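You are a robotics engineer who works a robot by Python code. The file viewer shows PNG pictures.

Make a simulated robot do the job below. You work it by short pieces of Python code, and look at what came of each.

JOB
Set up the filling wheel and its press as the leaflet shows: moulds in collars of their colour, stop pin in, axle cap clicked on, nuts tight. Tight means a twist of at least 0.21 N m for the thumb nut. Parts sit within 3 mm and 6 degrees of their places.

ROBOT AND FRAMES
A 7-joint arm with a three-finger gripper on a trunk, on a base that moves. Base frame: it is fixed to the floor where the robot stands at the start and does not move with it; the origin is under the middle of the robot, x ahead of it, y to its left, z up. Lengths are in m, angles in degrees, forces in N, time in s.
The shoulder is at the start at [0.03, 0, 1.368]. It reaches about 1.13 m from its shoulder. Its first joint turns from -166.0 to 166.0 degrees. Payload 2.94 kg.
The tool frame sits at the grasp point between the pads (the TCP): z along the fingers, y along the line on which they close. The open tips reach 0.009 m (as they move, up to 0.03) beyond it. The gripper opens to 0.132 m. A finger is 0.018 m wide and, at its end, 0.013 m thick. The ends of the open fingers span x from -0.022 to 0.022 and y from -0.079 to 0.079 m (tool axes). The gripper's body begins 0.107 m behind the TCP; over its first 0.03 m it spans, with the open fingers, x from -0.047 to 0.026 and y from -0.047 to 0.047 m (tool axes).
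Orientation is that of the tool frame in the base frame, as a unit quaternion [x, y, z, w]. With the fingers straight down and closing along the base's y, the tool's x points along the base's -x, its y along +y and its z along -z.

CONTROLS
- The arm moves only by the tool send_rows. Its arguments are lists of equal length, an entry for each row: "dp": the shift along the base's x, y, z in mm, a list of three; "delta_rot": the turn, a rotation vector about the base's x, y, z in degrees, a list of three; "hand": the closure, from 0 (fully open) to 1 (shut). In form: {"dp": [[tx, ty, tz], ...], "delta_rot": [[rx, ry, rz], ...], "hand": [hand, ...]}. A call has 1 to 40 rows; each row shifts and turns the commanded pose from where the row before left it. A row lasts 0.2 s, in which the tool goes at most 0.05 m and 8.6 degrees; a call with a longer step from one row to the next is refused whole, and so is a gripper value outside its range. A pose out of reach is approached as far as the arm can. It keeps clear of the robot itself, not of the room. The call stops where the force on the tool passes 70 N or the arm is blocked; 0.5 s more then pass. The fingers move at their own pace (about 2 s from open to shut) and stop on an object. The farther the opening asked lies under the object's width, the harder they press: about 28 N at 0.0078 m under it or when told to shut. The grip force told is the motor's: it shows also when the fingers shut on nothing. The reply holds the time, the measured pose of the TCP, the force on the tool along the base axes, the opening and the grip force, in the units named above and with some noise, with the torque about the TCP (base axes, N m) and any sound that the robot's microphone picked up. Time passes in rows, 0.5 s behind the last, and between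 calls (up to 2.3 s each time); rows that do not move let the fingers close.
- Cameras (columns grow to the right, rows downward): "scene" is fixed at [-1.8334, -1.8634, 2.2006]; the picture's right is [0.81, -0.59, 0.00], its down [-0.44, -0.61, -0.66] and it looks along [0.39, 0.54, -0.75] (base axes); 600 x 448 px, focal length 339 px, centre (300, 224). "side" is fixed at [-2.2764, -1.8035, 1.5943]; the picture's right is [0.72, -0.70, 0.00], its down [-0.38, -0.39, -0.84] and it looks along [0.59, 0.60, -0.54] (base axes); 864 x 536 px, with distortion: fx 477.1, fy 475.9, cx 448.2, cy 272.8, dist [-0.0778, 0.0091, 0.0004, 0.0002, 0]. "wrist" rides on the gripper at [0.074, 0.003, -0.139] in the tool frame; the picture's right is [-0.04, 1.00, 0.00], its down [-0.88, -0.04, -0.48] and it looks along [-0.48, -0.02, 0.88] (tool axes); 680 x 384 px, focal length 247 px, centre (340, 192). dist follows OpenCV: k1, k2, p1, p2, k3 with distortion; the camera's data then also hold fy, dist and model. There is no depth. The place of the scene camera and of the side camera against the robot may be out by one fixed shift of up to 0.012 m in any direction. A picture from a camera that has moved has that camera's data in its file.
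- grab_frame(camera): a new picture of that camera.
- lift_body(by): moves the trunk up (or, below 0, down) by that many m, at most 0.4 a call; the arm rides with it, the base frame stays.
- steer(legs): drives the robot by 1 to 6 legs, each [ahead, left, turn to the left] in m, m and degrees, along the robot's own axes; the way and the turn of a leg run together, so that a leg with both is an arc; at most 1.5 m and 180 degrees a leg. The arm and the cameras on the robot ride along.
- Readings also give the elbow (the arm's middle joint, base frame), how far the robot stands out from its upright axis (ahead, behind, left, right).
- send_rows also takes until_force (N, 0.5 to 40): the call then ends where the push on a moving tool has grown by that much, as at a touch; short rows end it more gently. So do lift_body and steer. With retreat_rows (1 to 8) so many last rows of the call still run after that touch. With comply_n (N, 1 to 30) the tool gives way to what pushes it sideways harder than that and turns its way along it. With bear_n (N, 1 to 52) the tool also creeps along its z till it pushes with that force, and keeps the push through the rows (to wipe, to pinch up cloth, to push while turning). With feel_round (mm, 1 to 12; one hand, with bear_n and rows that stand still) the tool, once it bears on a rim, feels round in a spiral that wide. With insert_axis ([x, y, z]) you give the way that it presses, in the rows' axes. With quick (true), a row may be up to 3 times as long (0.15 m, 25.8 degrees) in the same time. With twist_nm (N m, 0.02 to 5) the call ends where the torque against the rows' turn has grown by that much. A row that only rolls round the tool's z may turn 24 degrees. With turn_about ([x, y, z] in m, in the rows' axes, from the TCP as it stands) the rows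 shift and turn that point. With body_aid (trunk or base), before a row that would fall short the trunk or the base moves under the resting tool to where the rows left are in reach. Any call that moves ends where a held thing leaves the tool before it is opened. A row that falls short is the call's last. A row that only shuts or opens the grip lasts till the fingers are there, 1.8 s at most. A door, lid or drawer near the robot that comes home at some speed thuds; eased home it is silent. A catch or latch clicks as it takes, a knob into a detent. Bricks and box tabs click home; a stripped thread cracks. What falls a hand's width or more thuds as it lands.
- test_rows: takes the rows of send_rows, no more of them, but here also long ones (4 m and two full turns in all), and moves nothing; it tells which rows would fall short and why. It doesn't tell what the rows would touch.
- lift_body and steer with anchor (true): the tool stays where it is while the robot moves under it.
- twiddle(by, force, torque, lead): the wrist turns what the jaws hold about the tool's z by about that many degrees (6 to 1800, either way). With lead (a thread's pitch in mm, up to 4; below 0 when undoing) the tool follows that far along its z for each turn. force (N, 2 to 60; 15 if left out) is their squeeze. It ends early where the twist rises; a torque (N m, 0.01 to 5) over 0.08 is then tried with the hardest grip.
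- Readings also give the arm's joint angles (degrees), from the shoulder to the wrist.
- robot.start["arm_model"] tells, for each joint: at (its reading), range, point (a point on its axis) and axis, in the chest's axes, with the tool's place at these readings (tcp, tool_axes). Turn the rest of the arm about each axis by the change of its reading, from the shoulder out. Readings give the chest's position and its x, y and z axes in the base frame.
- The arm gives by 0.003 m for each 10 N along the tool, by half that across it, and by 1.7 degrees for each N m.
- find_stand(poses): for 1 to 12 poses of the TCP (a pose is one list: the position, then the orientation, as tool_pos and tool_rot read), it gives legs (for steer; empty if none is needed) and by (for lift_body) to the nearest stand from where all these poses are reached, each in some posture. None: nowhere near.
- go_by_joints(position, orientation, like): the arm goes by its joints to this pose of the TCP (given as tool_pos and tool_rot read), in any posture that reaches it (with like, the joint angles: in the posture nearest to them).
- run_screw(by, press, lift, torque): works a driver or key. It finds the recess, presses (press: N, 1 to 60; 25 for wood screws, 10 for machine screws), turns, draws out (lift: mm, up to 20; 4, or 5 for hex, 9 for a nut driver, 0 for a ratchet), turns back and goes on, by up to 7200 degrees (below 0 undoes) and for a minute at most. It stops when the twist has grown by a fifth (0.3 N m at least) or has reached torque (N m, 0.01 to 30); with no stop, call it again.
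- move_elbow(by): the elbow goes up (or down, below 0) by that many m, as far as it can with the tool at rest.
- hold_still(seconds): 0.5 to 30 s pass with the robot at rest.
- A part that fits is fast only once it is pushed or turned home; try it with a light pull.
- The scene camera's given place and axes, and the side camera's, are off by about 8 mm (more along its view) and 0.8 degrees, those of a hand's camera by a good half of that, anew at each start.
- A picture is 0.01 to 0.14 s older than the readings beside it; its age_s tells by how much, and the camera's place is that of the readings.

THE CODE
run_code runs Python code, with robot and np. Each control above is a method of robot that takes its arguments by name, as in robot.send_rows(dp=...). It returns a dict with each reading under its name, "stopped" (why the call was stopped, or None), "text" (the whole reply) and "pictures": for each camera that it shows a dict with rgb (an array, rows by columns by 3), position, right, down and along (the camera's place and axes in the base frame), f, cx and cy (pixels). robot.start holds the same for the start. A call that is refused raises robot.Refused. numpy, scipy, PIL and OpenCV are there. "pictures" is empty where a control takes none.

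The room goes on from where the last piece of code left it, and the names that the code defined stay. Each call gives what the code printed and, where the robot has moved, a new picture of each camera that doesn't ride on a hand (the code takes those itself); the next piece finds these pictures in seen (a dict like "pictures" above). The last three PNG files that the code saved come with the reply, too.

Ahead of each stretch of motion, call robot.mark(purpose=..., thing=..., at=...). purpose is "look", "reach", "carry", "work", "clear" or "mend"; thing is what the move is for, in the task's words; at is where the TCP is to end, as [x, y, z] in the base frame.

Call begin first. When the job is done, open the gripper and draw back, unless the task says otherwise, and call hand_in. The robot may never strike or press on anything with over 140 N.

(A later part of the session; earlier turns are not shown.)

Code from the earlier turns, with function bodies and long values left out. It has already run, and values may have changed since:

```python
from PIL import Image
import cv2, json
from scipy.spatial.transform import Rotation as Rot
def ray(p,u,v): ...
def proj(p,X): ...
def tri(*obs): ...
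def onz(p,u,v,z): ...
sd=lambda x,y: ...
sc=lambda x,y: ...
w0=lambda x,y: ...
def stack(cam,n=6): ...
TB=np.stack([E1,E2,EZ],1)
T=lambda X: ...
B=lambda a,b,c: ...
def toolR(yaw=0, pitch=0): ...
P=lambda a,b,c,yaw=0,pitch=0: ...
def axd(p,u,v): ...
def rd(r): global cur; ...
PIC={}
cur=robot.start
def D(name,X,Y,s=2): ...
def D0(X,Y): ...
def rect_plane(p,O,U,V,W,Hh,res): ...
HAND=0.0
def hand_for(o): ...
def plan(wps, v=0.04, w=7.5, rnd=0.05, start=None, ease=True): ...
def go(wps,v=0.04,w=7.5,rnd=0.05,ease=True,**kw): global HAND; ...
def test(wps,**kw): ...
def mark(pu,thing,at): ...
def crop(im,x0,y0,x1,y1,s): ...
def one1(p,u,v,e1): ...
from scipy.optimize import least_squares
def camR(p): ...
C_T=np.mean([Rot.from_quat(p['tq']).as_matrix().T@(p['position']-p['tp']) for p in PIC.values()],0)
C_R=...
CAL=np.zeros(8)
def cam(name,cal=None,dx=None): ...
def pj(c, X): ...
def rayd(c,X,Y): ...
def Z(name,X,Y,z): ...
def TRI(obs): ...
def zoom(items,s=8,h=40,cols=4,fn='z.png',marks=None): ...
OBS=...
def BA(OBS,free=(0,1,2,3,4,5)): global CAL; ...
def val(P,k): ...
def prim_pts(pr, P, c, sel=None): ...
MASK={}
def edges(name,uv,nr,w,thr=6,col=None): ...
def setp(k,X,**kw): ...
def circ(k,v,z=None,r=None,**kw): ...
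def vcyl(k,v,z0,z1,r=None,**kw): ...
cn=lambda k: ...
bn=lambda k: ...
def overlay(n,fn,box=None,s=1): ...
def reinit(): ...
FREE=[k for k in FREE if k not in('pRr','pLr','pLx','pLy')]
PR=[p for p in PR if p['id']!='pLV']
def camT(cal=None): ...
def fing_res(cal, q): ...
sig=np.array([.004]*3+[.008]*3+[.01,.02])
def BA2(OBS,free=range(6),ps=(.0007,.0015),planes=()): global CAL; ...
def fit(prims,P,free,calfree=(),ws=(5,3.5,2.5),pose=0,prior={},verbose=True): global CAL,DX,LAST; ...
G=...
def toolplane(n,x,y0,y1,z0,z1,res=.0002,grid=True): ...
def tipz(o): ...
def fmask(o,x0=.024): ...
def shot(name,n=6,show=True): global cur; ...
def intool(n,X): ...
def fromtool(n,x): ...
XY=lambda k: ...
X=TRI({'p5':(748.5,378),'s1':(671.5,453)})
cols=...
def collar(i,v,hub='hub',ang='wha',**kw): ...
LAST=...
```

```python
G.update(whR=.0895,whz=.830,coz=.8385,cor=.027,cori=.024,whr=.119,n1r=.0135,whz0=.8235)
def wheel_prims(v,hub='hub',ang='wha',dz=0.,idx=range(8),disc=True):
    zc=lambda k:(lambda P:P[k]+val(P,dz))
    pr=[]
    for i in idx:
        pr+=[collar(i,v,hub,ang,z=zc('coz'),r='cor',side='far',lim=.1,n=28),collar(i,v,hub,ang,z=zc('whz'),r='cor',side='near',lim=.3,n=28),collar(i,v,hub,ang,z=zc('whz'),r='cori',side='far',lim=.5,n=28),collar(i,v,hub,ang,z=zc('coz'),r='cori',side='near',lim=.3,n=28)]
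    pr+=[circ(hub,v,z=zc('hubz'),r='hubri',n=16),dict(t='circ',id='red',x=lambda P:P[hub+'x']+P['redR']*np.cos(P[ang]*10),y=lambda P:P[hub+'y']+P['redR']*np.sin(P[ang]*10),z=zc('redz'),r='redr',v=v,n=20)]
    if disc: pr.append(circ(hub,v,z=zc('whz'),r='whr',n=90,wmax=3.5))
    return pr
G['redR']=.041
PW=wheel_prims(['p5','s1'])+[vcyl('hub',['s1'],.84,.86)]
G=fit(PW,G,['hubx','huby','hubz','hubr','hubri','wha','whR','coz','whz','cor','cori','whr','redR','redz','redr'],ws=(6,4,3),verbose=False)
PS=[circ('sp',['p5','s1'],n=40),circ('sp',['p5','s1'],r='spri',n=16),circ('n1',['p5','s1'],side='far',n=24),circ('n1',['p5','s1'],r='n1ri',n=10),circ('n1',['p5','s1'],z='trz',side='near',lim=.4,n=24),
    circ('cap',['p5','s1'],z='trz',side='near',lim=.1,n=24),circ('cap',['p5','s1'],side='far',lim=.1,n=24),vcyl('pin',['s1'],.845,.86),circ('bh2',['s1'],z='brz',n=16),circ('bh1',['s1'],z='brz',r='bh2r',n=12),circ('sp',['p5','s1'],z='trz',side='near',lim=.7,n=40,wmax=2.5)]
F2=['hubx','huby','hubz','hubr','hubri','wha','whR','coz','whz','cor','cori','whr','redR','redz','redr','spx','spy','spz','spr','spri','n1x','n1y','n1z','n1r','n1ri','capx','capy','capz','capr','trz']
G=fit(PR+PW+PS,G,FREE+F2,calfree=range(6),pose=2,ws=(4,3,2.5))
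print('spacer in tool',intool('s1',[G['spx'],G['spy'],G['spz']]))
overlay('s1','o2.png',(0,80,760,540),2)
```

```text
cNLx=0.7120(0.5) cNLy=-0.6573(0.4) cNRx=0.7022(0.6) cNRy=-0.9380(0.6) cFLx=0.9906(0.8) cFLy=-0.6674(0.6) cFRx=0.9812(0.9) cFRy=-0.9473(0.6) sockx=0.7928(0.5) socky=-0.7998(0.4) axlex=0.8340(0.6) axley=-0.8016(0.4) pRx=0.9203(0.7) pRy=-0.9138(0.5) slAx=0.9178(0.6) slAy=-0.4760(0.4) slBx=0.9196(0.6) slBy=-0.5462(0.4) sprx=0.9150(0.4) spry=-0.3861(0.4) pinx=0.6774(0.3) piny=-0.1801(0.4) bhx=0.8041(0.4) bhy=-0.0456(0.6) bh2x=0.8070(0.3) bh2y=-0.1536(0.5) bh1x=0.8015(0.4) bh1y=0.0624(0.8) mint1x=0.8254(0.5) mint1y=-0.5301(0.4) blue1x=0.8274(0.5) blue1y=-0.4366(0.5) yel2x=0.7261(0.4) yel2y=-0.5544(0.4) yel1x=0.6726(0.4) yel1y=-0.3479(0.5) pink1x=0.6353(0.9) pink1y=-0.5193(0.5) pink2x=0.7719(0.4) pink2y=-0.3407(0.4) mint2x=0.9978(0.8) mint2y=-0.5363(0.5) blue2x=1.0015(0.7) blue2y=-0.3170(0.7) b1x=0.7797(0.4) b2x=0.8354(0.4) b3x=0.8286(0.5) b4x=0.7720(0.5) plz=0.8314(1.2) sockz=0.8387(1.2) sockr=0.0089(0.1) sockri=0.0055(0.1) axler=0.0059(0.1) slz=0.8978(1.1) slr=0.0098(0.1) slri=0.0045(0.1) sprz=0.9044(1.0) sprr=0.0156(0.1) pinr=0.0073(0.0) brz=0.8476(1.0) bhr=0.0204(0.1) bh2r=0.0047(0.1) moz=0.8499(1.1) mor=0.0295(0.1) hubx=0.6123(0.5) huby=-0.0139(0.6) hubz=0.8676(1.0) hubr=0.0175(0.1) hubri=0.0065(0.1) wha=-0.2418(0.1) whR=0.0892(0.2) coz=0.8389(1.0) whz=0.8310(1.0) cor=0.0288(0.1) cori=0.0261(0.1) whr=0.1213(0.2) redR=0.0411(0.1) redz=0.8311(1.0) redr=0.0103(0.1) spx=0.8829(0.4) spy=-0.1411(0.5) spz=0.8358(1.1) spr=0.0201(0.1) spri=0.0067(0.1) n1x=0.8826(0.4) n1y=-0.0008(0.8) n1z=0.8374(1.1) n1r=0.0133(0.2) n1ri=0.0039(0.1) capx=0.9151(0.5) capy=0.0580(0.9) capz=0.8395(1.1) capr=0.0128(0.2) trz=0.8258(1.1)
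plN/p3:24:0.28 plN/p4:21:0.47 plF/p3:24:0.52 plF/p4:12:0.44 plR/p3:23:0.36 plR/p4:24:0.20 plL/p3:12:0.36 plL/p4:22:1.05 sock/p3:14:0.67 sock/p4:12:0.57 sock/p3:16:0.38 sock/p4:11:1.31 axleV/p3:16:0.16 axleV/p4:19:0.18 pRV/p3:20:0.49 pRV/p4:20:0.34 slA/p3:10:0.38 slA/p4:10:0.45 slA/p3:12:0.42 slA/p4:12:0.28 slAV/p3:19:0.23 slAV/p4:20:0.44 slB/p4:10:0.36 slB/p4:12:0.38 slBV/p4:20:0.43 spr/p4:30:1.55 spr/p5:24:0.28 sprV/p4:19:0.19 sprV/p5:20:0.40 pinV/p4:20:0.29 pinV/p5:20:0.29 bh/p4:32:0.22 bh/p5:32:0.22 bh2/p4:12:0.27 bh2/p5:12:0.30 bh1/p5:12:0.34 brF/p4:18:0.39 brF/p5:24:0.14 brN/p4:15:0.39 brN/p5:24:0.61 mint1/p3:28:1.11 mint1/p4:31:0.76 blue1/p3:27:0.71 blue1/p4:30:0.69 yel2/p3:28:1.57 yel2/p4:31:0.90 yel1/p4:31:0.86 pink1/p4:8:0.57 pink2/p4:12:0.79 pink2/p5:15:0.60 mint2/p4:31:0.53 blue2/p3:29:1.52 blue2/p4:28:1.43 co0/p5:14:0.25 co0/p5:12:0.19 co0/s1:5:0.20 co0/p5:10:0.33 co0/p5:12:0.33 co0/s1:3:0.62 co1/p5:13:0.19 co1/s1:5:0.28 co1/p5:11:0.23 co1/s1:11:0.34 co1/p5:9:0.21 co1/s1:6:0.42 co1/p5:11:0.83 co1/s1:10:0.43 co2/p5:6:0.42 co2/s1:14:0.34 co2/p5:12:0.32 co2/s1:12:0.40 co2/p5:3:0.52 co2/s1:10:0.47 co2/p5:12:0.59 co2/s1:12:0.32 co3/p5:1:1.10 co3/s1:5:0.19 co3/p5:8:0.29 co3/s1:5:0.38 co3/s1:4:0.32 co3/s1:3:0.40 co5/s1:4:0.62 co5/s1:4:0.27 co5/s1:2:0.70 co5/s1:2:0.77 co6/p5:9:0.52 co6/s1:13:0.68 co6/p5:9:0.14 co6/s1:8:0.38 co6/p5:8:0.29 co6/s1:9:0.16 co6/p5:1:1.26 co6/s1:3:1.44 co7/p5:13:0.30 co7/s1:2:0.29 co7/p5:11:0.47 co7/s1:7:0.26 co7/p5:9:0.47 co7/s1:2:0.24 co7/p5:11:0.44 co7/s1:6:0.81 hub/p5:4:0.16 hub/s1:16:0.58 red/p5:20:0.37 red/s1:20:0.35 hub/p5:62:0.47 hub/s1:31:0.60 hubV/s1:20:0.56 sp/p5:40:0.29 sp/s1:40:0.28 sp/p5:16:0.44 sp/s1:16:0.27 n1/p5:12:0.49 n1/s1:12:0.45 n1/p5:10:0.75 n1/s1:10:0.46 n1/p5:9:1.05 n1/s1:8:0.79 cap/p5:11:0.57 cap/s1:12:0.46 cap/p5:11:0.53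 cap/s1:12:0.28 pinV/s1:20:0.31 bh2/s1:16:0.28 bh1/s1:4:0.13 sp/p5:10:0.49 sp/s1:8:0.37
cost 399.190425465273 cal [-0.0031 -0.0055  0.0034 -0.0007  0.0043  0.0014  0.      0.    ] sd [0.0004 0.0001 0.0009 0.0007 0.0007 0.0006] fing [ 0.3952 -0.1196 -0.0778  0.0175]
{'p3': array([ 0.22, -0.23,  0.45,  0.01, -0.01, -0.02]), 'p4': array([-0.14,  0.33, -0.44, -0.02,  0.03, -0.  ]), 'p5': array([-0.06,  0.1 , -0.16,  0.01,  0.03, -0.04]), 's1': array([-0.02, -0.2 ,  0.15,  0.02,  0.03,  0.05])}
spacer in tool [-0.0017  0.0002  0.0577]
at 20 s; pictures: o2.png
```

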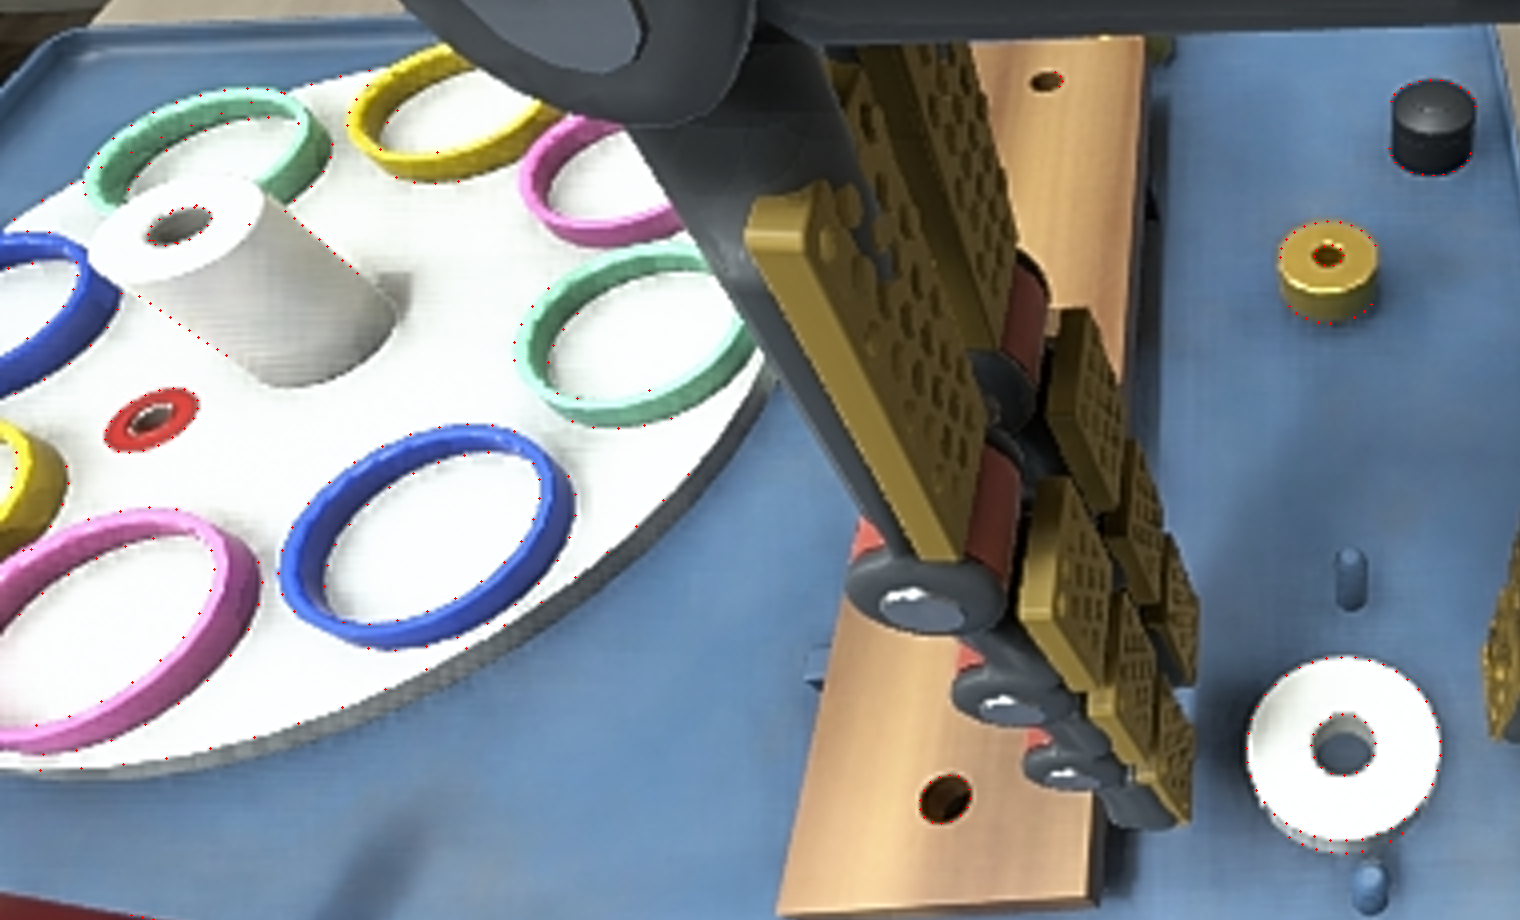

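```python
def down_grip(pos,R,ask,v=0.018,**kw):
    global HAND
    rows=plan([(pos,R,None)],v=v);HAND=hand_for(ask)
    rows['dp']+=[[0,0,0]]*2;rows['delta_rot']+=[[0,0,0]]*2;rows['hand']+=[rows['hand'][-1],HAND]
    return rd(robot.send_rows(**rows,**kw))
down_grip((G['spx'],G['spy'],0.8575),toolR(90),0.034)
shot('s2')
```

```text
t=22.2 TCP [ 0.8817 -0.1433  0.8575] F [ 0.6153 -0.1771  0.9   ] M [-0.0331 -0.0246  0.02  ] open 0.0392 grip 13.5 stop None
   ['mean force: [0.28, 0.24, 0.02]', "joints allow a turn about the tool's z of: [230.0, -100.0]"]
s2 TCP [ 0.882  -0.1416  0.8561] lean [-0.3   0.43] yaw 89.91 vs reading [ 0.9  1.5 -1.4]
at 22 s; pictures: scene, side, s2.png
```

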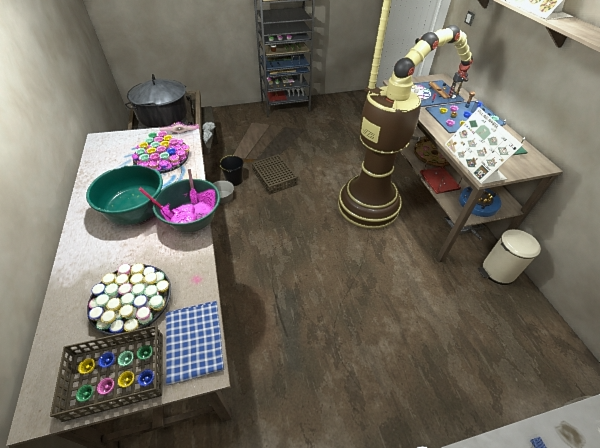

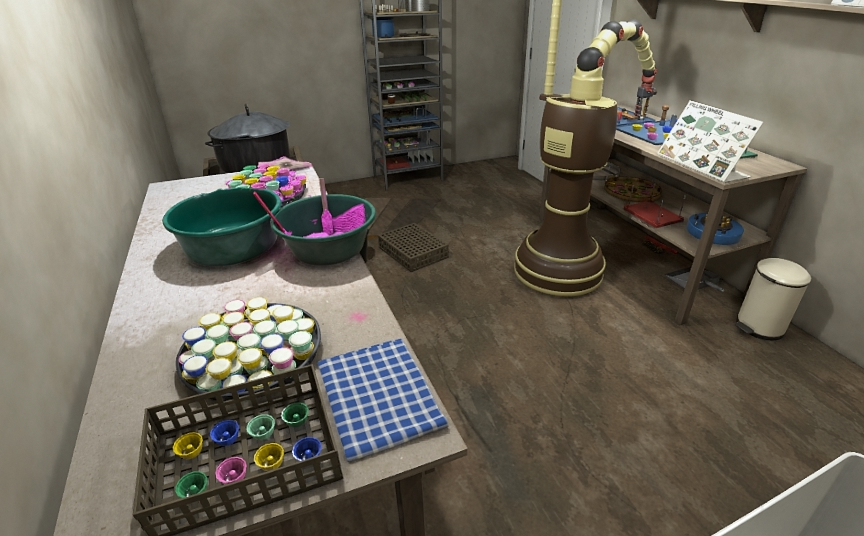

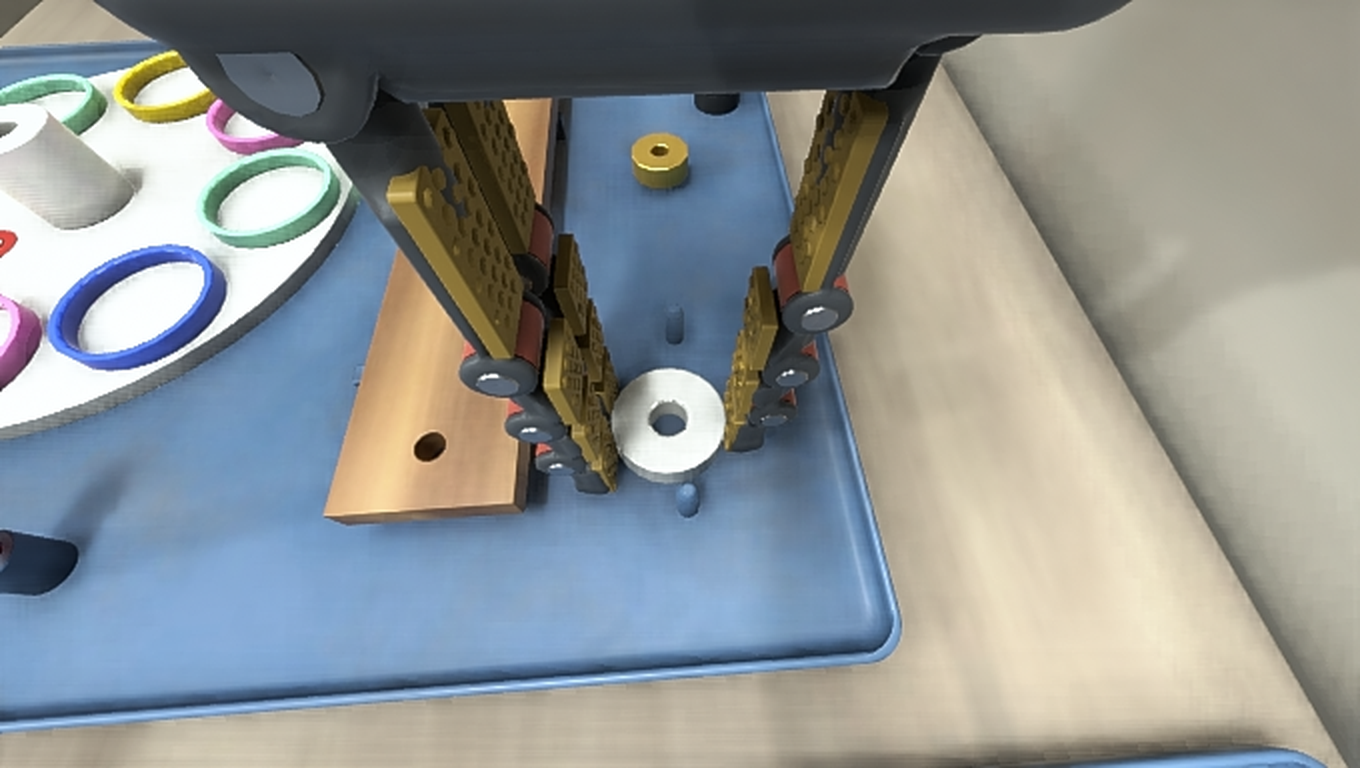

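```python
def vo(n,prims,pose=4):
    # pose of one picture against known things; prints the shift it needs
    fit([dict(p,v=[n]) for p in prims],G,[],pose=pose,ws=(5,3,2.5))
vo('s2',wheel_prims(['s2'])+PS[2:5]+[circ('bh2',['s2'],z='brz',n=16)])
H=dict(G);setp('h',Z('s2',668,419,G['spz']))
G=fit([circ('h',['s2'],r='spr',n=40),circ('h',['s2'],r='spri',n=16)],G,['hx','hy','hz'])
held=intool('s2',[G['hx'],G['hy'],G['hz']]);print('spacer top in tool',held)
mark('carry','spacer',(G['axlex'],G['axley'],0.95))
go([((0.875,-0.15,1.00),toolR(80)),((0.80,-0.45,1.02),toolR(35)),((G['axlex'],G['axley']+.02,1.0),toolR(0)),((G['axlex'],G['axley'],0.95),toolR(0))],rnd=.07)
shot('s3');print(cur['joint angles'])
```

```text
co1/s2:5:0.50 co1/s2:3:0.45 co2/s2:14:0.49 co2/s2:12:0.62 co2/s2:10:0.73 co2/s2:12:0.52 co3/s2:6:0.18 co3/s2:6:0.22 co3/s2:5:0.58 co3/s2:6:0.79 co5/s2:5:1.02 co5/s2:5:0.45 co5/s2:2:0.18 co5/s2:3:0.32 co6/s2:7:0.60 co6/s2:5:0.18 co6/s2:5:0.67 co6/s2:2:1.78 hub/s2:6:0.85 red/s2:6:0.66 hub/s2:21:0.65 n1/s2:12:0.54 n1/s2:10:0.56 n1/s2:8:0.89 bh2/s2:16:0.55
{'s2': array([ 0.69, -1.04,  0.21,  0.02,  0.06, -0.05])}
hx=0.8813(0.1) hy=-0.1402(0.2) hz=0.8339(0.4)
h/s2:27:0.16 h/s2:16:0.73
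spacer top in tool [-0.0012  0.0005  0.0222]
t=28.0 TCP [ 0.8352 -0.7979  0.954 ] F [-0.9537  0.4696  0.4   ] M [-0.0077  0.0185  0.01  ] open 0.0392 grip 13.9 stop None
   ["joints allow a turn about the tool's z of: [200.0, -140.0]"]
s3 TCP [ 0.8349 -0.7994  0.9533] lean [ 0.1  -0.13] yaw 0.30 vs reading [-0.9 -1.2 -0.7]
[51.8, 45.1, 22.7, 61.0, 0.0, 50.8, -29.0]
at 28 s; pictures: scene, side, s3.png
```

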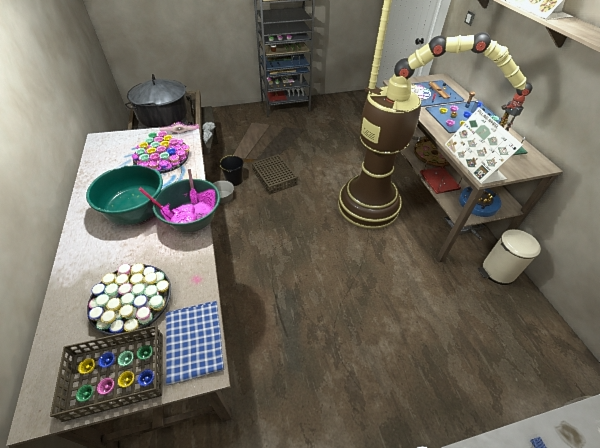

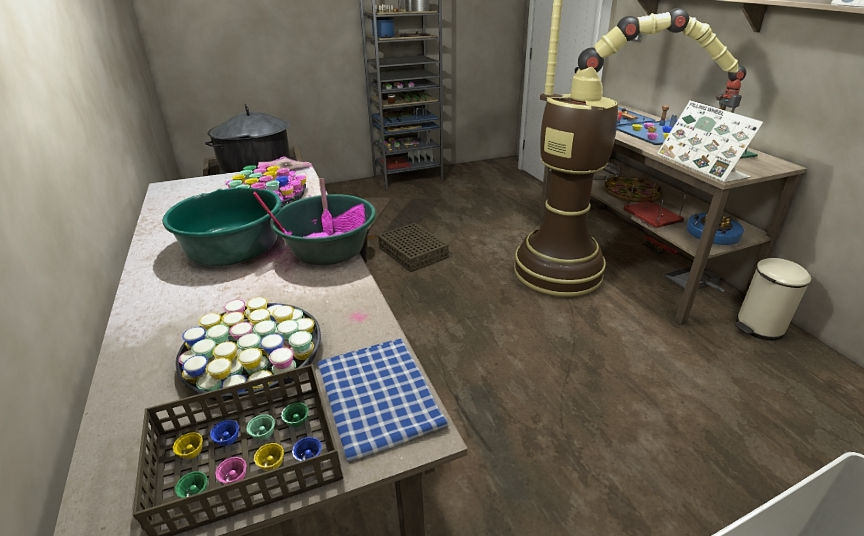

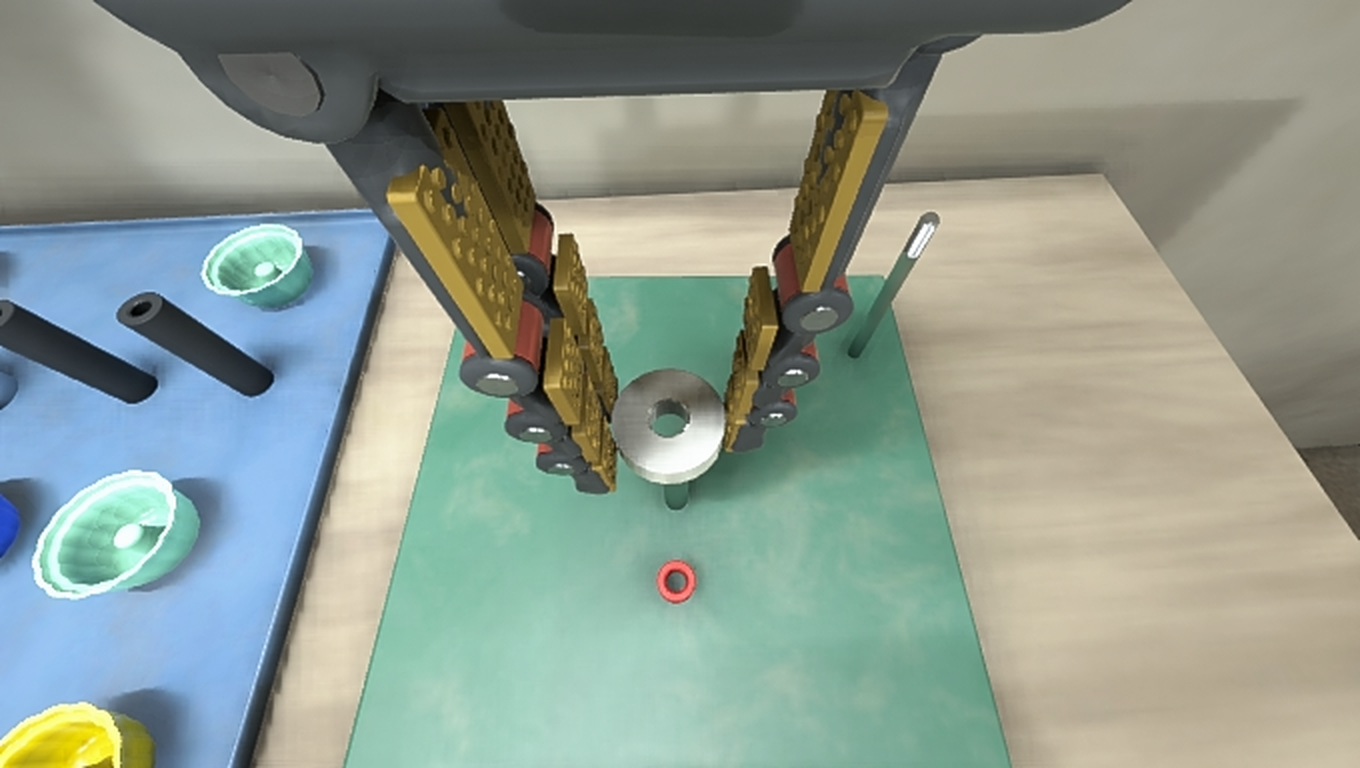

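```python
def cam(name,cal=None,dx=None):
    cal=CAL if cal is None else cal;p=PIC[name]
    if 'R0' not in p: p['R0']=camR(p)
    R=p['R0'];Rt=R@C_R.T
    o=p['position']+Rt@cal[:3];R=R@Rot.from_rotvec(cal[3:6]).as_matrix()
    o=TB.T@o;R=TB.T@R
    if dx is None: dx=p.get('dx')
    if dx is not None: o=o+dx[:3];R=Rot.from_rotvec(dx[3:]).as_matrix()@R
    return o,R,p['f']*(1+cal[6]),cal[7]
def settool(n,use=False):
    global cur
    o,R,_,_=cam(n);ct,cr,_,_=camT();p=PIC[n];p['TR']=R@cr.T;p['TP']=o-p['TR']@ct
    if use:
        cur=dict(cur);cur['tool_pos']=TB@p['TP'];cur['tool_rot']=Rot.from_matrix(TB@p['TR']).as_quat();z=p['TR'][:,2]
        print(n,'located TCP',p['TP'],'lean',np.degrees(z[:2]).round(2),'yaw %.2f'%np.degrees(np.arctan2(-p['TR'][1,0],-p['TR'][0,0])))
def fit(prims,P,free,calfree=(),ws=(5,3.5,2.5),pose=0,prior={},verbose=1):
    global CAL,LAST
    P=dict(P);calfree=list(calfree);names=sorted({n for pr in prims for n in pr['v']});cal0=CAL.copy();psg=np.array([.0006]*3+[.0007]*3)*pose
    nf=len(free);nc=len(calfree);npz=6*len(names) if pose else 0
    x=np.r_[[P[k]*1000 for k in free],cal0[calfree]/sig[calfree],np.concatenate([PIC[n].get('dx',np.zeros(6))/psg for n in names]) if pose else [],np.zeros(4 if nc else 0)]
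    def un(x):
        Q=dict(P);Q.update({k:x[i]/1000 for i,k in enumerate(free)});cal=cal0.copy();cal[calfree]=x[nf:nf+nc]*sig[calfree]
        dx=x[nf+nc:nf+nc+npz].reshape(-1,6)*psg if pose else None
        return Q,{n:cam(n,cal,None if dx is None else dx[i]) for i,n in enumerate(names)},cal,dx
    for w in ws:
        Q,cs,cal,dx=un(x);M=[]
        for pr in prims:
            for n in pr['v']:
                X,Tn,sel=prim_pts(pr,Q,cs[n])
                if len(X)==0: continue
                uv=pj(cs[n],X);t=pj(cs[n],X+1e-4*Tn)-uv;t/=np.linalg.norm(t,axis=1,keepdims=True);nr=np.stack([-t[:,1],t[:,0]],1)
                e,ok=edges(n,uv,nr,min(w,pr.get('wmax',99)),pr.get('thr',6),pr.get('col'));ok&=((X-cs[n][0])@cs[n][1][:,2])>.02;sel=sel.copy();sel[np.where(sel)[0][~ok]]=False
                if ok.any(): M.append((pr,n,sel,e[ok],nr[ok]))
        def f(x):
            Q,cs,cal,dx=un(x)
            r=np.concatenate([((pj(cs[n],prim_pts(pr,Q,cs[n],sel)[0])-e)*nr).sum(1)*pr.get('w',1)/.7 for pr,n,sel,e,nr in M])
            r=np.sign(r)*np.sqrt(2*(np.sqrt(1+r*r)-1))
            return np.r_[r,x[nf:nf+nc+npz]*1.5,[(Q[k]-m)/s for k,(m,s) in prior.items()],(x[:nf]-np.array([P[k]*1000 for k in free]))/100,fing_res(cal,x[-4:])*2 if nc else []]
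        s=least_squares(f,x,max_nfev=12);x=s.x
    Q,cs,cal,dx=un(x);CAL=cal;sdv=np.sqrt(np.diag(np.linalg.inv(s.jac.T@s.jac)));LAST={};j=0;rep=[]
    for pr,n,sel,e,nr in M:
        LAST.setdefault(n,[]).append(pj(cs[n],prim_pts(pr,Q,cs[n],sel)[0]));r=s.fun[j:j+len(e)]*.7/pr.get('w',1);j+=len(e);rep.append('%s/%s:%d:%.2f'%(pr.get('id',pr['t']),n,len(e),np.sqrt(np.median(r*r))*1.48))
    if pose:
        for i,n in enumerate(names): PIC[n]['dx']=dx[i];settool(n)
    if verbose:
        if free: print(' '.join('%s=%.4f(%.1f)'%(k,Q[k],sdv[i]) for i,k in enumerate(free)))
        print(' '.join(rep) if verbose>1 else 'points %d, rms %.2f'%(j,np.sqrt(np.median(s.fun[:j]**2))*1.48*.7))
        if nc: print('cost',s.cost,'cal',cal,'sd',sdv[nf:nf+nc]*sig[calfree],'fing',x[-4:])
        if pose: print({n:np.r_[dx[i,:3]*1000,np.degrees(dx[i,3:])].round(2).tolist() for i,n in enumerate(names)})
    return Q
def maskcirc(n,X,r,pad=3):
    a=np.arange(32)*np.pi/16;Pn=np.concatenate([np.asarray(x)+r*np.stack([np.cos(a),np.sin(a),0*a],1) for x in np.atleast_2d(X)])
    m=np.zeros((768,1360),np.uint8);cv2.fillConvexPoly(m,cv2.convexHull(pj(cam(n),Pn).astype(np.int32)),1);return cv2.dilate(m,np.ones((2*pad+1,)*2,np.uint8))
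def plate(v): return [dict(t='line',id='plN',a=cn('cNL'),b=cn('cNR'),v=v),dict(t='line',id='plF',a=cn('cFL'),b=cn('cFR'),v=v),dict(t='line',id='plR',a=cn('cNR'),b=cn('cFR'),v=v),dict(t='line',id='plL',a=cn('cNL'),b=cn('cFL'),v=v)]
m0=MASK['s3'].copy();MASK['s3']=m0|maskcirc('s3',[fromtool('s3',held),fromtool('s3',held+[0,0,.012])],.0205)
P3=plate(['s3'])+[circ('sock',['s3'],side='far',lim=-.2,n=24),circ('sock',['s3'],r='sockri',n=16),vcyl('axle',['s3'],.835,.87),vcyl('pR',['s3'],.84,.93),circ('axle',['s3','p3','p4'],z='plz',side='near',lim=.3,n=20),
 circ('slB',['s3'],z='slz',r='slr',side='far',n=20),circ('slB',['s3'],z='slz',r='slri',n=12),vcyl('slB',['s3'],.83,.89,r='slr'),vcyl('slA',['s3'],.83,.89,r='slr'),circ('mint1',['s3'],z='moz',r='mor',side='far',lim=-.2,w=.6),circ('mint2',['s3'],z='moz',r='mor',side='far',lim=-.2,w=.6)]
G=fit(PR+PW+PS+P3,G,FREE+F2+['pRr'],calfree=range(6),pose=1,ws=(4,3,2.5))
settool('s3',True);MASK['s3']=m0
setp('h',fromtool('s3',held));L0=LAST
G=fit([circ('h',['s3'],r='spr',n=40,side='far',lim=-.3),circ('h',['s3'],r='spri',n=16)],G,['hx','hy'],verbose=2)
print('held',intool('s3',[G['hx'],G['hy'],G['hz']]),'axle-spacer',XY('axle')-XY('h'),'axle top',TRI(OBS['axle']),'post top',TRI({'p3':(783,308),'p4':(1332,317),'s3':(930,219)}))
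LAST['s3']+=L0['s3'];overlay('s3','o.png',(440,200,1000,640),2)
```

```text
cNLx=0.7123(0.4) cNLy=-0.6573(0.3) cNRx=0.7028(0.5) cNRy=-0.9371(0.4) cFLx=0.9909(0.7) cFLy=-0.6666(0.4) cFRx=0.9814(0.7) cFRy=-0.9465(0.5) sockx=0.7934(0.4) socky=-0.7998(0.3) axlex=0.8346(0.5) axley=-0.8013(0.3) pRx=0.9207(0.6) pRy=-0.9130(0.4) slAx=0.9179(0.5) slAy=-0.4756(0.4) slBx=0.9195(0.5) slBy=-0.5458(0.3) sprx=0.9150(0.4) spry=-0.3859(0.3) pinx=0.6775(0.3) piny=-0.1800(0.4) bhx=0.8041(0.3) bhy=-0.0456(0.6) bh2x=0.8070(0.3) bh2y=-0.1536(0.4) bh1x=0.8015(0.4) bh1y=0.0623(0.8) mint1x=0.8254(0.4) mint1y=-0.5297(0.3) blue1x=0.8275(0.4) blue1y=-0.4365(0.4) yel2x=0.7265(0.4) yel2y=-0.5542(0.3) yel1x=0.6728(0.3) yel1y=-0.3478(0.5) pink1x=0.6358(0.8) pink1y=-0.5190(0.5) pink2x=0.7720(0.4) pink2y=-0.3404(0.4) mint2x=0.9974(0.6) mint2y=-0.5358(0.4) blue2x=1.0012(0.6) blue2y=-0.3168(0.6) b1x=0.7798(0.4) b2x=0.8354(0.4) b3x=0.8286(0.4) b4x=0.7720(0.5) plz=0.8314(1.1) sockz=0.8381(1.1) sockr=0.0088(0.1) sockri=0.0057(0.1) axler=0.0058(0.1) slz=0.8975(1.0) slr=0.0098(0.0) slri=0.0045(0.1) sprz=0.9037(1.0) sprr=0.0156(0.0) pinr=0.0073(0.0) brz=0.8474(1.0) bhr=0.0203(0.1) bh2r=0.0047(0.1) moz=0.8501(1.0) mor=0.0293(0.1) hubx=0.6125(0.4) huby=-0.0138(0.6) hubz=0.8673(1.0) hubr=0.0175(0.1) hubri=0.0065(0.1) wha=-0.2418(0.1) whR=0.0891(0.2) coz=0.8387(1.0) whz=0.8308(1.0) cor=0.0288(0.1) cori=0.0261(0.1) whr=0.1213(0.2) redR=0.0411(0.1) redz=0.8309(1.0) redr=0.0103(0.1) spx=0.8828(0.3) spy=-0.1410(0.5) spz=0.8355(1.0) spr=0.0201(0.1) spri=0.0067(0.1) n1x=0.8826(0.4) n1y=-0.0007(0.7) n1z=0.8371(1.1) n1r=0.0133(0.2) n1ri=0.0039(0.1) capx=0.9151(0.4) capy=0.0580(0.9) capz=0.8392(1.1) capr=0.0128(0.2) trz=0.8255(1.0) pRr=0.0038(0.1)
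points 2124, rms 0.38
cost 453.2445880340729 cal [-0.0033 -0.0056  0.0039 -0.0007  0.0046  0.0017  0.      0.    ] sd [0.0004 0.0001 0.0008 0.0005 0.0006 0.0005] fing [ 0.2012 -0.1296 -0.126  -0.0696]
{'p3': [0.53, 0.0, 0.41, 0.02, -0.01, 0.04], 'p4': [-0.09, 0.59, -0.55, -0.03, 0.02, 0.04], 'p5': [-0.12, 0.14, -0.29, 0.0, 0.02, -0.04], 's1': [-0.15, -0.27, 0.21, 0.01, 0.01, 0.04], 's3': [-0.17, -0.47, 0.22, 0.01, -0.0, -0.09]}
s3 located TCP [ 0.8347 -0.8     0.9536] lean [ 0.1  -0.13] yaw 0.21
hx=0.8358(0.1) hy=-0.7996(0.1)
h/s3:14:0.44 h/s3:12:1.25
held [-0.001   0.0004  0.0222] axle-spacer [-0.0012 -0.0017] axle top [ 0.8348 -0.8019  0.8977] post top [ 0.9191 -0.912   0.9393]
at 28 s; pictures: o.png
```

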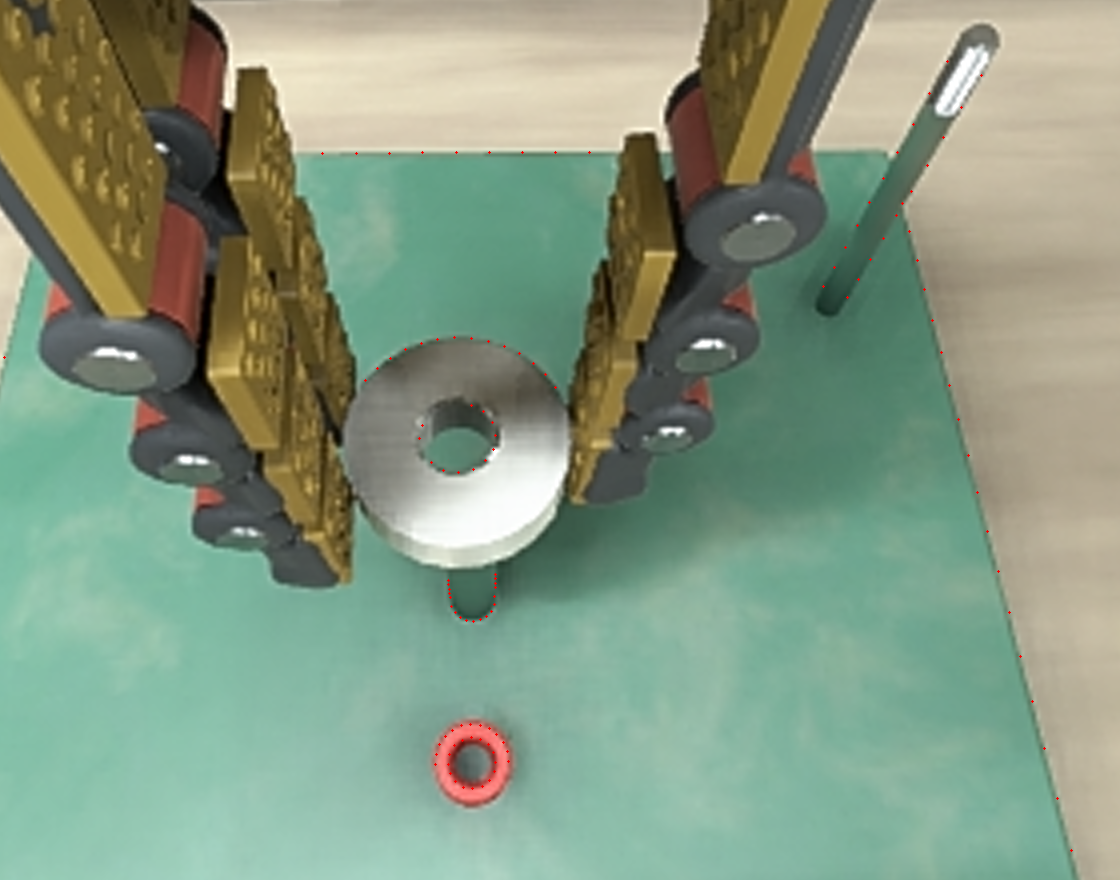

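```python
tx,ty=G['axlex']-.0004,G['axley']-.0004
mark('carry','spacer',(tx,ty,0.864))
go([((tx,ty,0.939),toolR(0)),((tx,ty,0.8615),toolR(0))],v=.006,rnd=.004,until_force=5)
shot('s4')
```

```text
t=29.9 TCP [ 0.8355 -0.8049  0.9324] F [-0.1767  0.6847  1.1   ] M [-0.0054 -0.0131 -0.01  ] open 0.0387 grip 12.8 stop stopped in row 6: the force on the tool changed by as much as was asked; the commanded pose now lies on the row's line, as far along as the tool got
   ["joints allow a turn about the tool's z of: [200.0, -140.0]", "stopped in row 6: the force on the tool changed by as much as was asked; the commanded pose now lies on the row's line, as far along as the tool got"]
s4 TCP [ 0.8349 -0.8056  0.933 ] lean [-0.01  0.1 ] yaw -0.36 vs reading [-0.8 -0.4  0.6]
at 30 s; pictures: scene, side, s4.png
```

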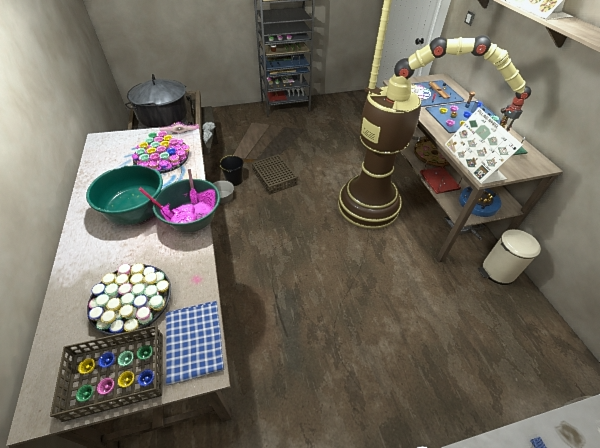

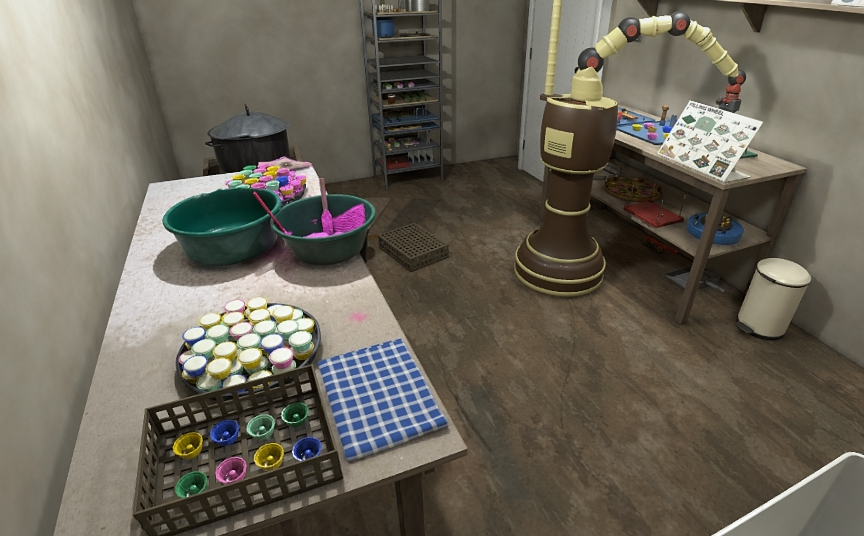

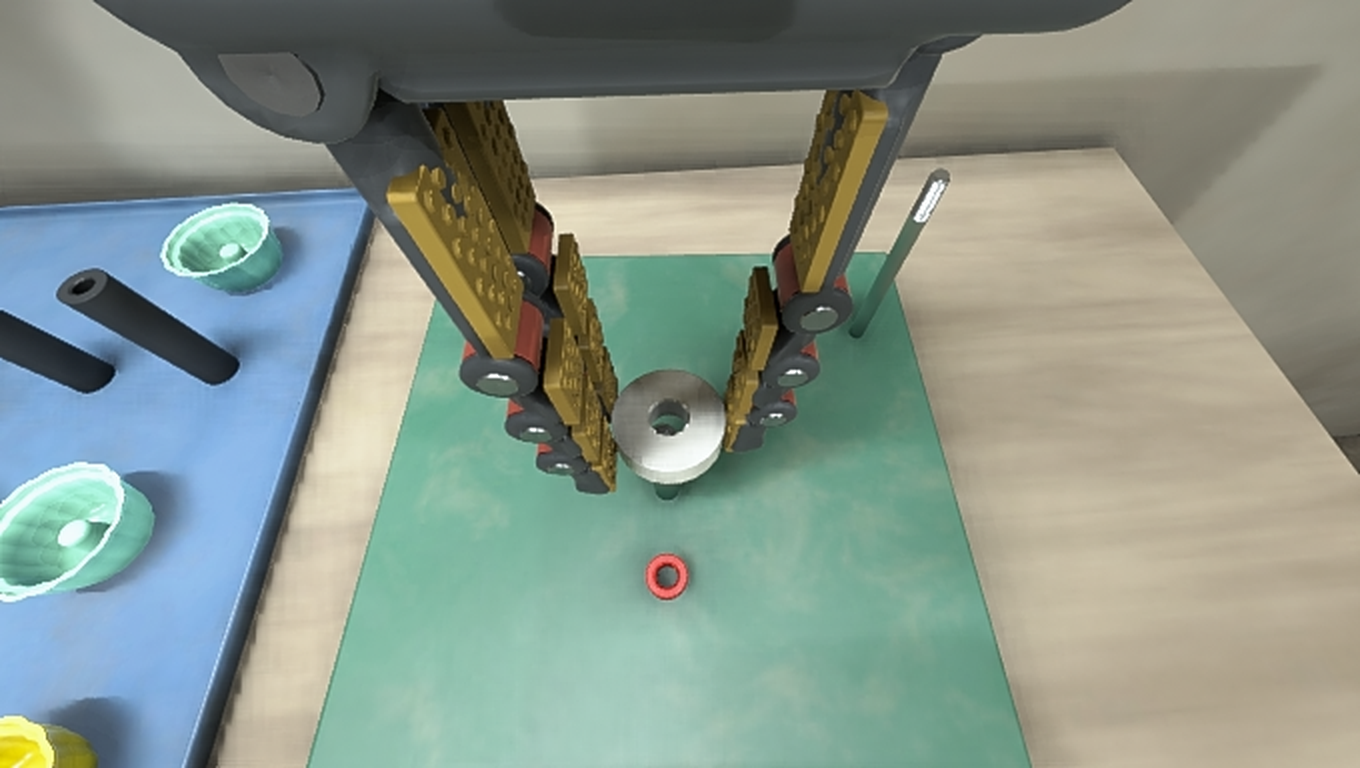

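```python
def base_prims(n,more=True):
    v=[n];pr=plate(v)+[circ('sock',v,side='far',lim=-.2,n=24),circ('sock',v,r='sockri',n=16),vcyl('pR',v,.84,.93),circ('axle',v,z='plz',side='near',lim=.3,n=20)]
    if more: pr+=[circ('slB',v,z='slz',r='slr',side='far',n=20),circ('slB',v,z='slz',r='slri',n=12),vcyl('slB',v,.83,.89,r='slr'),vcyl('slA',v,.83,.89,r='slr')]
    return pr
def locate(n,prims,extra=None,verbose=1):
    m0=MASK[n]
    if extra is not None: MASK[n]=m0|extra
    fit(prims,G,[],pose=1.5,ws=(5,3.5,2.5),verbose=verbose);MASK[n]=m0;settool(n,True)
spm=maskcirc('s3',[fromtool('s3',held),fromtool('s3',held+[0,0,.012])],.0205)
locate('s4',base_prims('s4'),spm)
shot('s4b',show=False);locate('s4b',base_prims('s4b'),spm)
zoom([('s3',668,440),('s4',668,440),('s4b',668,440)],s=6,h=38,cols=3)
```

```text
points 151, rms 0.33
{'s4': [0.0, 1.15, 0.29, -0.05, 0.01, 0.04]}
s4 located TCP [ 0.8349 -0.8045  0.9333] lean [-0.02  0.04] yaw -0.32
s4b TCP [ 0.8349 -0.8056  0.933 ] lean [-0.01  0.1 ] yaw -0.36 vs reading [-0.4 -1.  -0.3]
points 151, rms 0.31
{'s4b': [0.0, 1.15, 0.29, -0.05, 0.01, 0.04]}
s4b located TCP [ 0.8349 -0.8045  0.9333] lean [-0.02  0.05] yaw -0.32
at 30 s; pictures: z.png
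```

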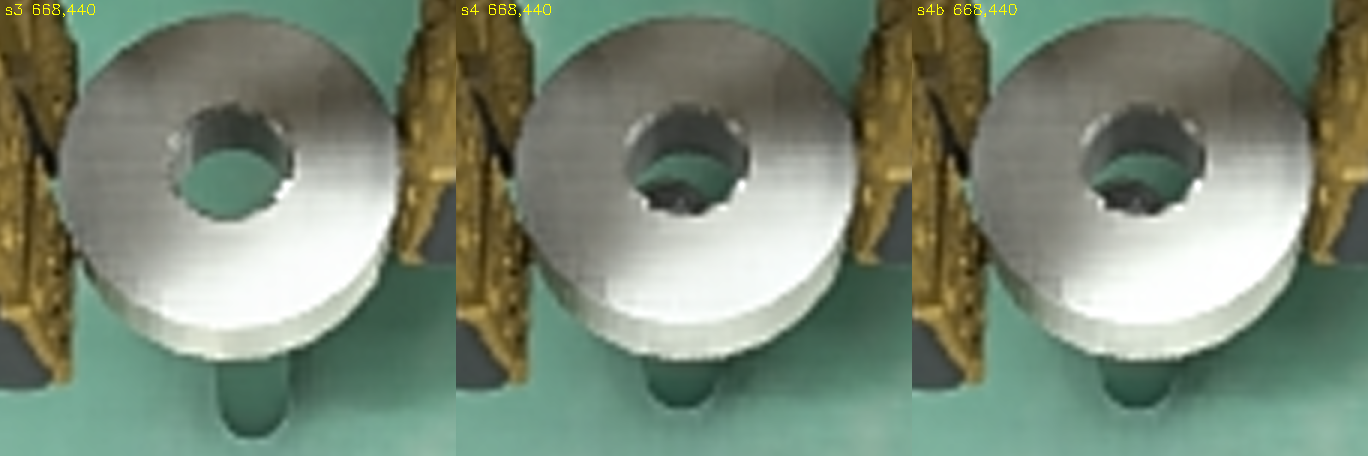

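```python
def step(d,rot=(0,0,0),n=1,settle=0,hand=None,**kw):
    global HAND
    if hand is not None: HAND=hand
    dp=[[float(x) for x in TB@np.array(d,float)/n]]*n+[[0,0,0]]*settle;dr=[[float(x) for x in TB@np.array(rot,float)/n]]*n+[[0,0,0]]*settle
    return rd(robot.send_rows(dp=dp,delta_rot=dr,hand=[HAND]*len(dp),**kw))
mark('mend','spacer',(0.834,-0.8017,0.935))
step((-0.9,2.8,1.5),n=2,settle=2)
shot('s5',show=False);locate('s5',base_prims('s5'),spm)
zoom([('s3',668,440),('s4',668,440),('s5',668,440)],s=6,h=38,cols=3)
```

```text
t=30.7 TCP [ 0.8354 -0.8004  0.9351] F [-0.4307  0.254   0.2   ] M [-0.0131  0.0054  0.05  ] open 0.0387 grip 13.5 stop None
   ['mean force: [0.02, 0.16, 0.07]', "joints allow a turn about the tool's z of: [200.0, -140.0]"]
s5 TCP [ 0.8342 -0.8018  0.9341] lean [-0.07  0.07] yaw -0.36 vs reading [-1.6 -0.8 -1. ]
points 157, rms 0.26
{'s5': [-0.11, 0.62, -0.08, -0.06, 0.0, 0.07]}
s5 located TCP [ 0.834  -0.8012  0.934 ] lean [-0.08  0.01] yaw -0.29
at 31 s; pictures: scene, side, z.png
```

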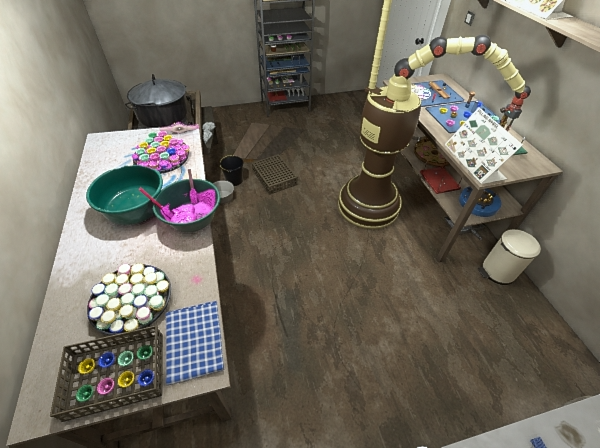

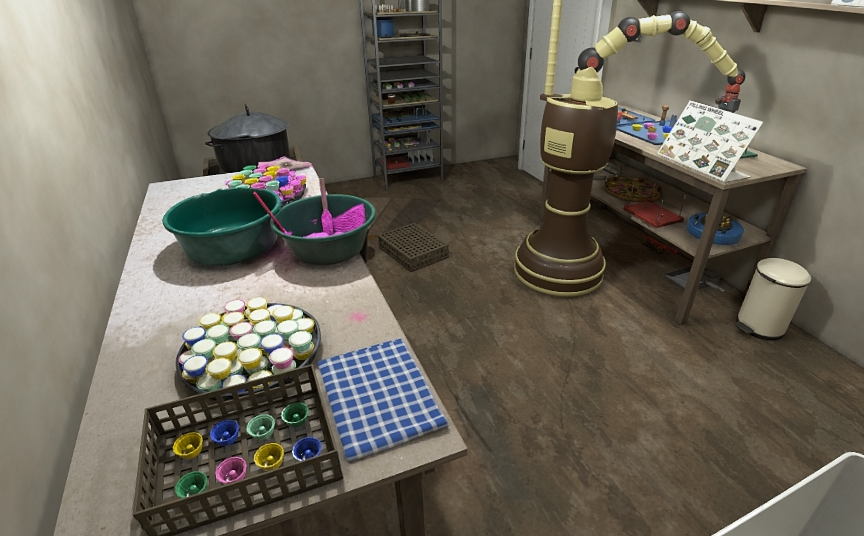

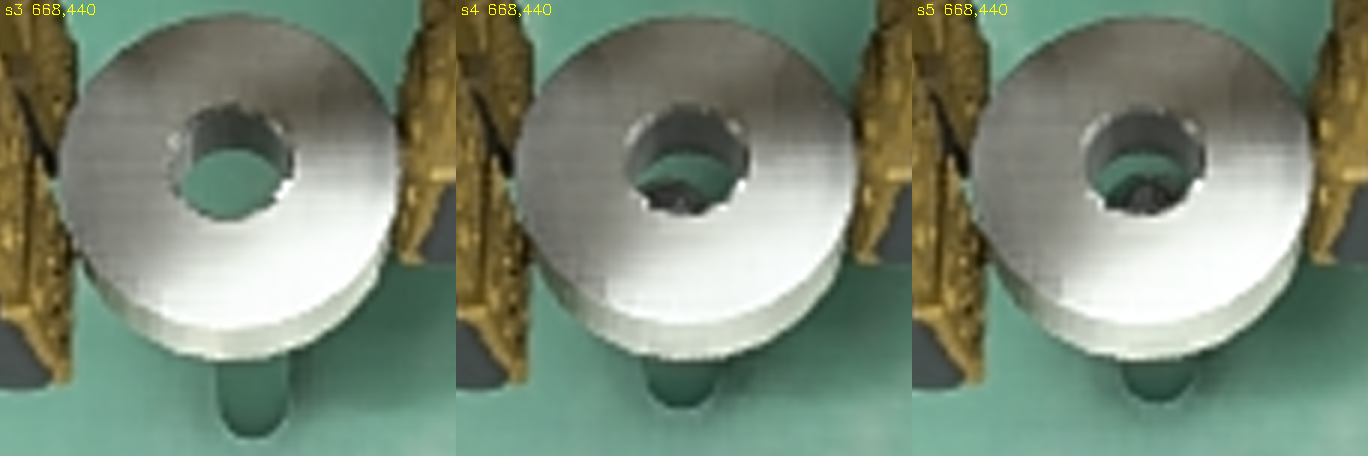

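```python
mark('carry','spacer',(0.834,-0.8015,0.866))
r=step((-0.2,-0.3,-71),n=15,until_force=5)
shot('s6')
```

```text
t=34.3 TCP [ 0.8339 -0.7998  0.8703] F [ 1.6989 -3.3006 -2.1   ] M [-0.0754 -0.0531 -0.04  ] open 0.0387 grip 13.4 stop stopped in row 15: the force on the tool changed by as much as was asked; the commanded pose now lies on the row's line, as far along as the tool got
   ["joints allow a turn about the tool's z of: [200.0, -140.0]", "stopped in row 15: the force on the tool changed by as much as was asked; the commanded pose now lies on the row's line, as far along as the tool got"]
s6 TCP [ 0.8324 -0.8014  0.87  ] lean [-0.09 -0.2 ] yaw -0.36 vs reading [-2.  -1.  -0.3]
at 34 s; pictures: scene, side, s6.png
```

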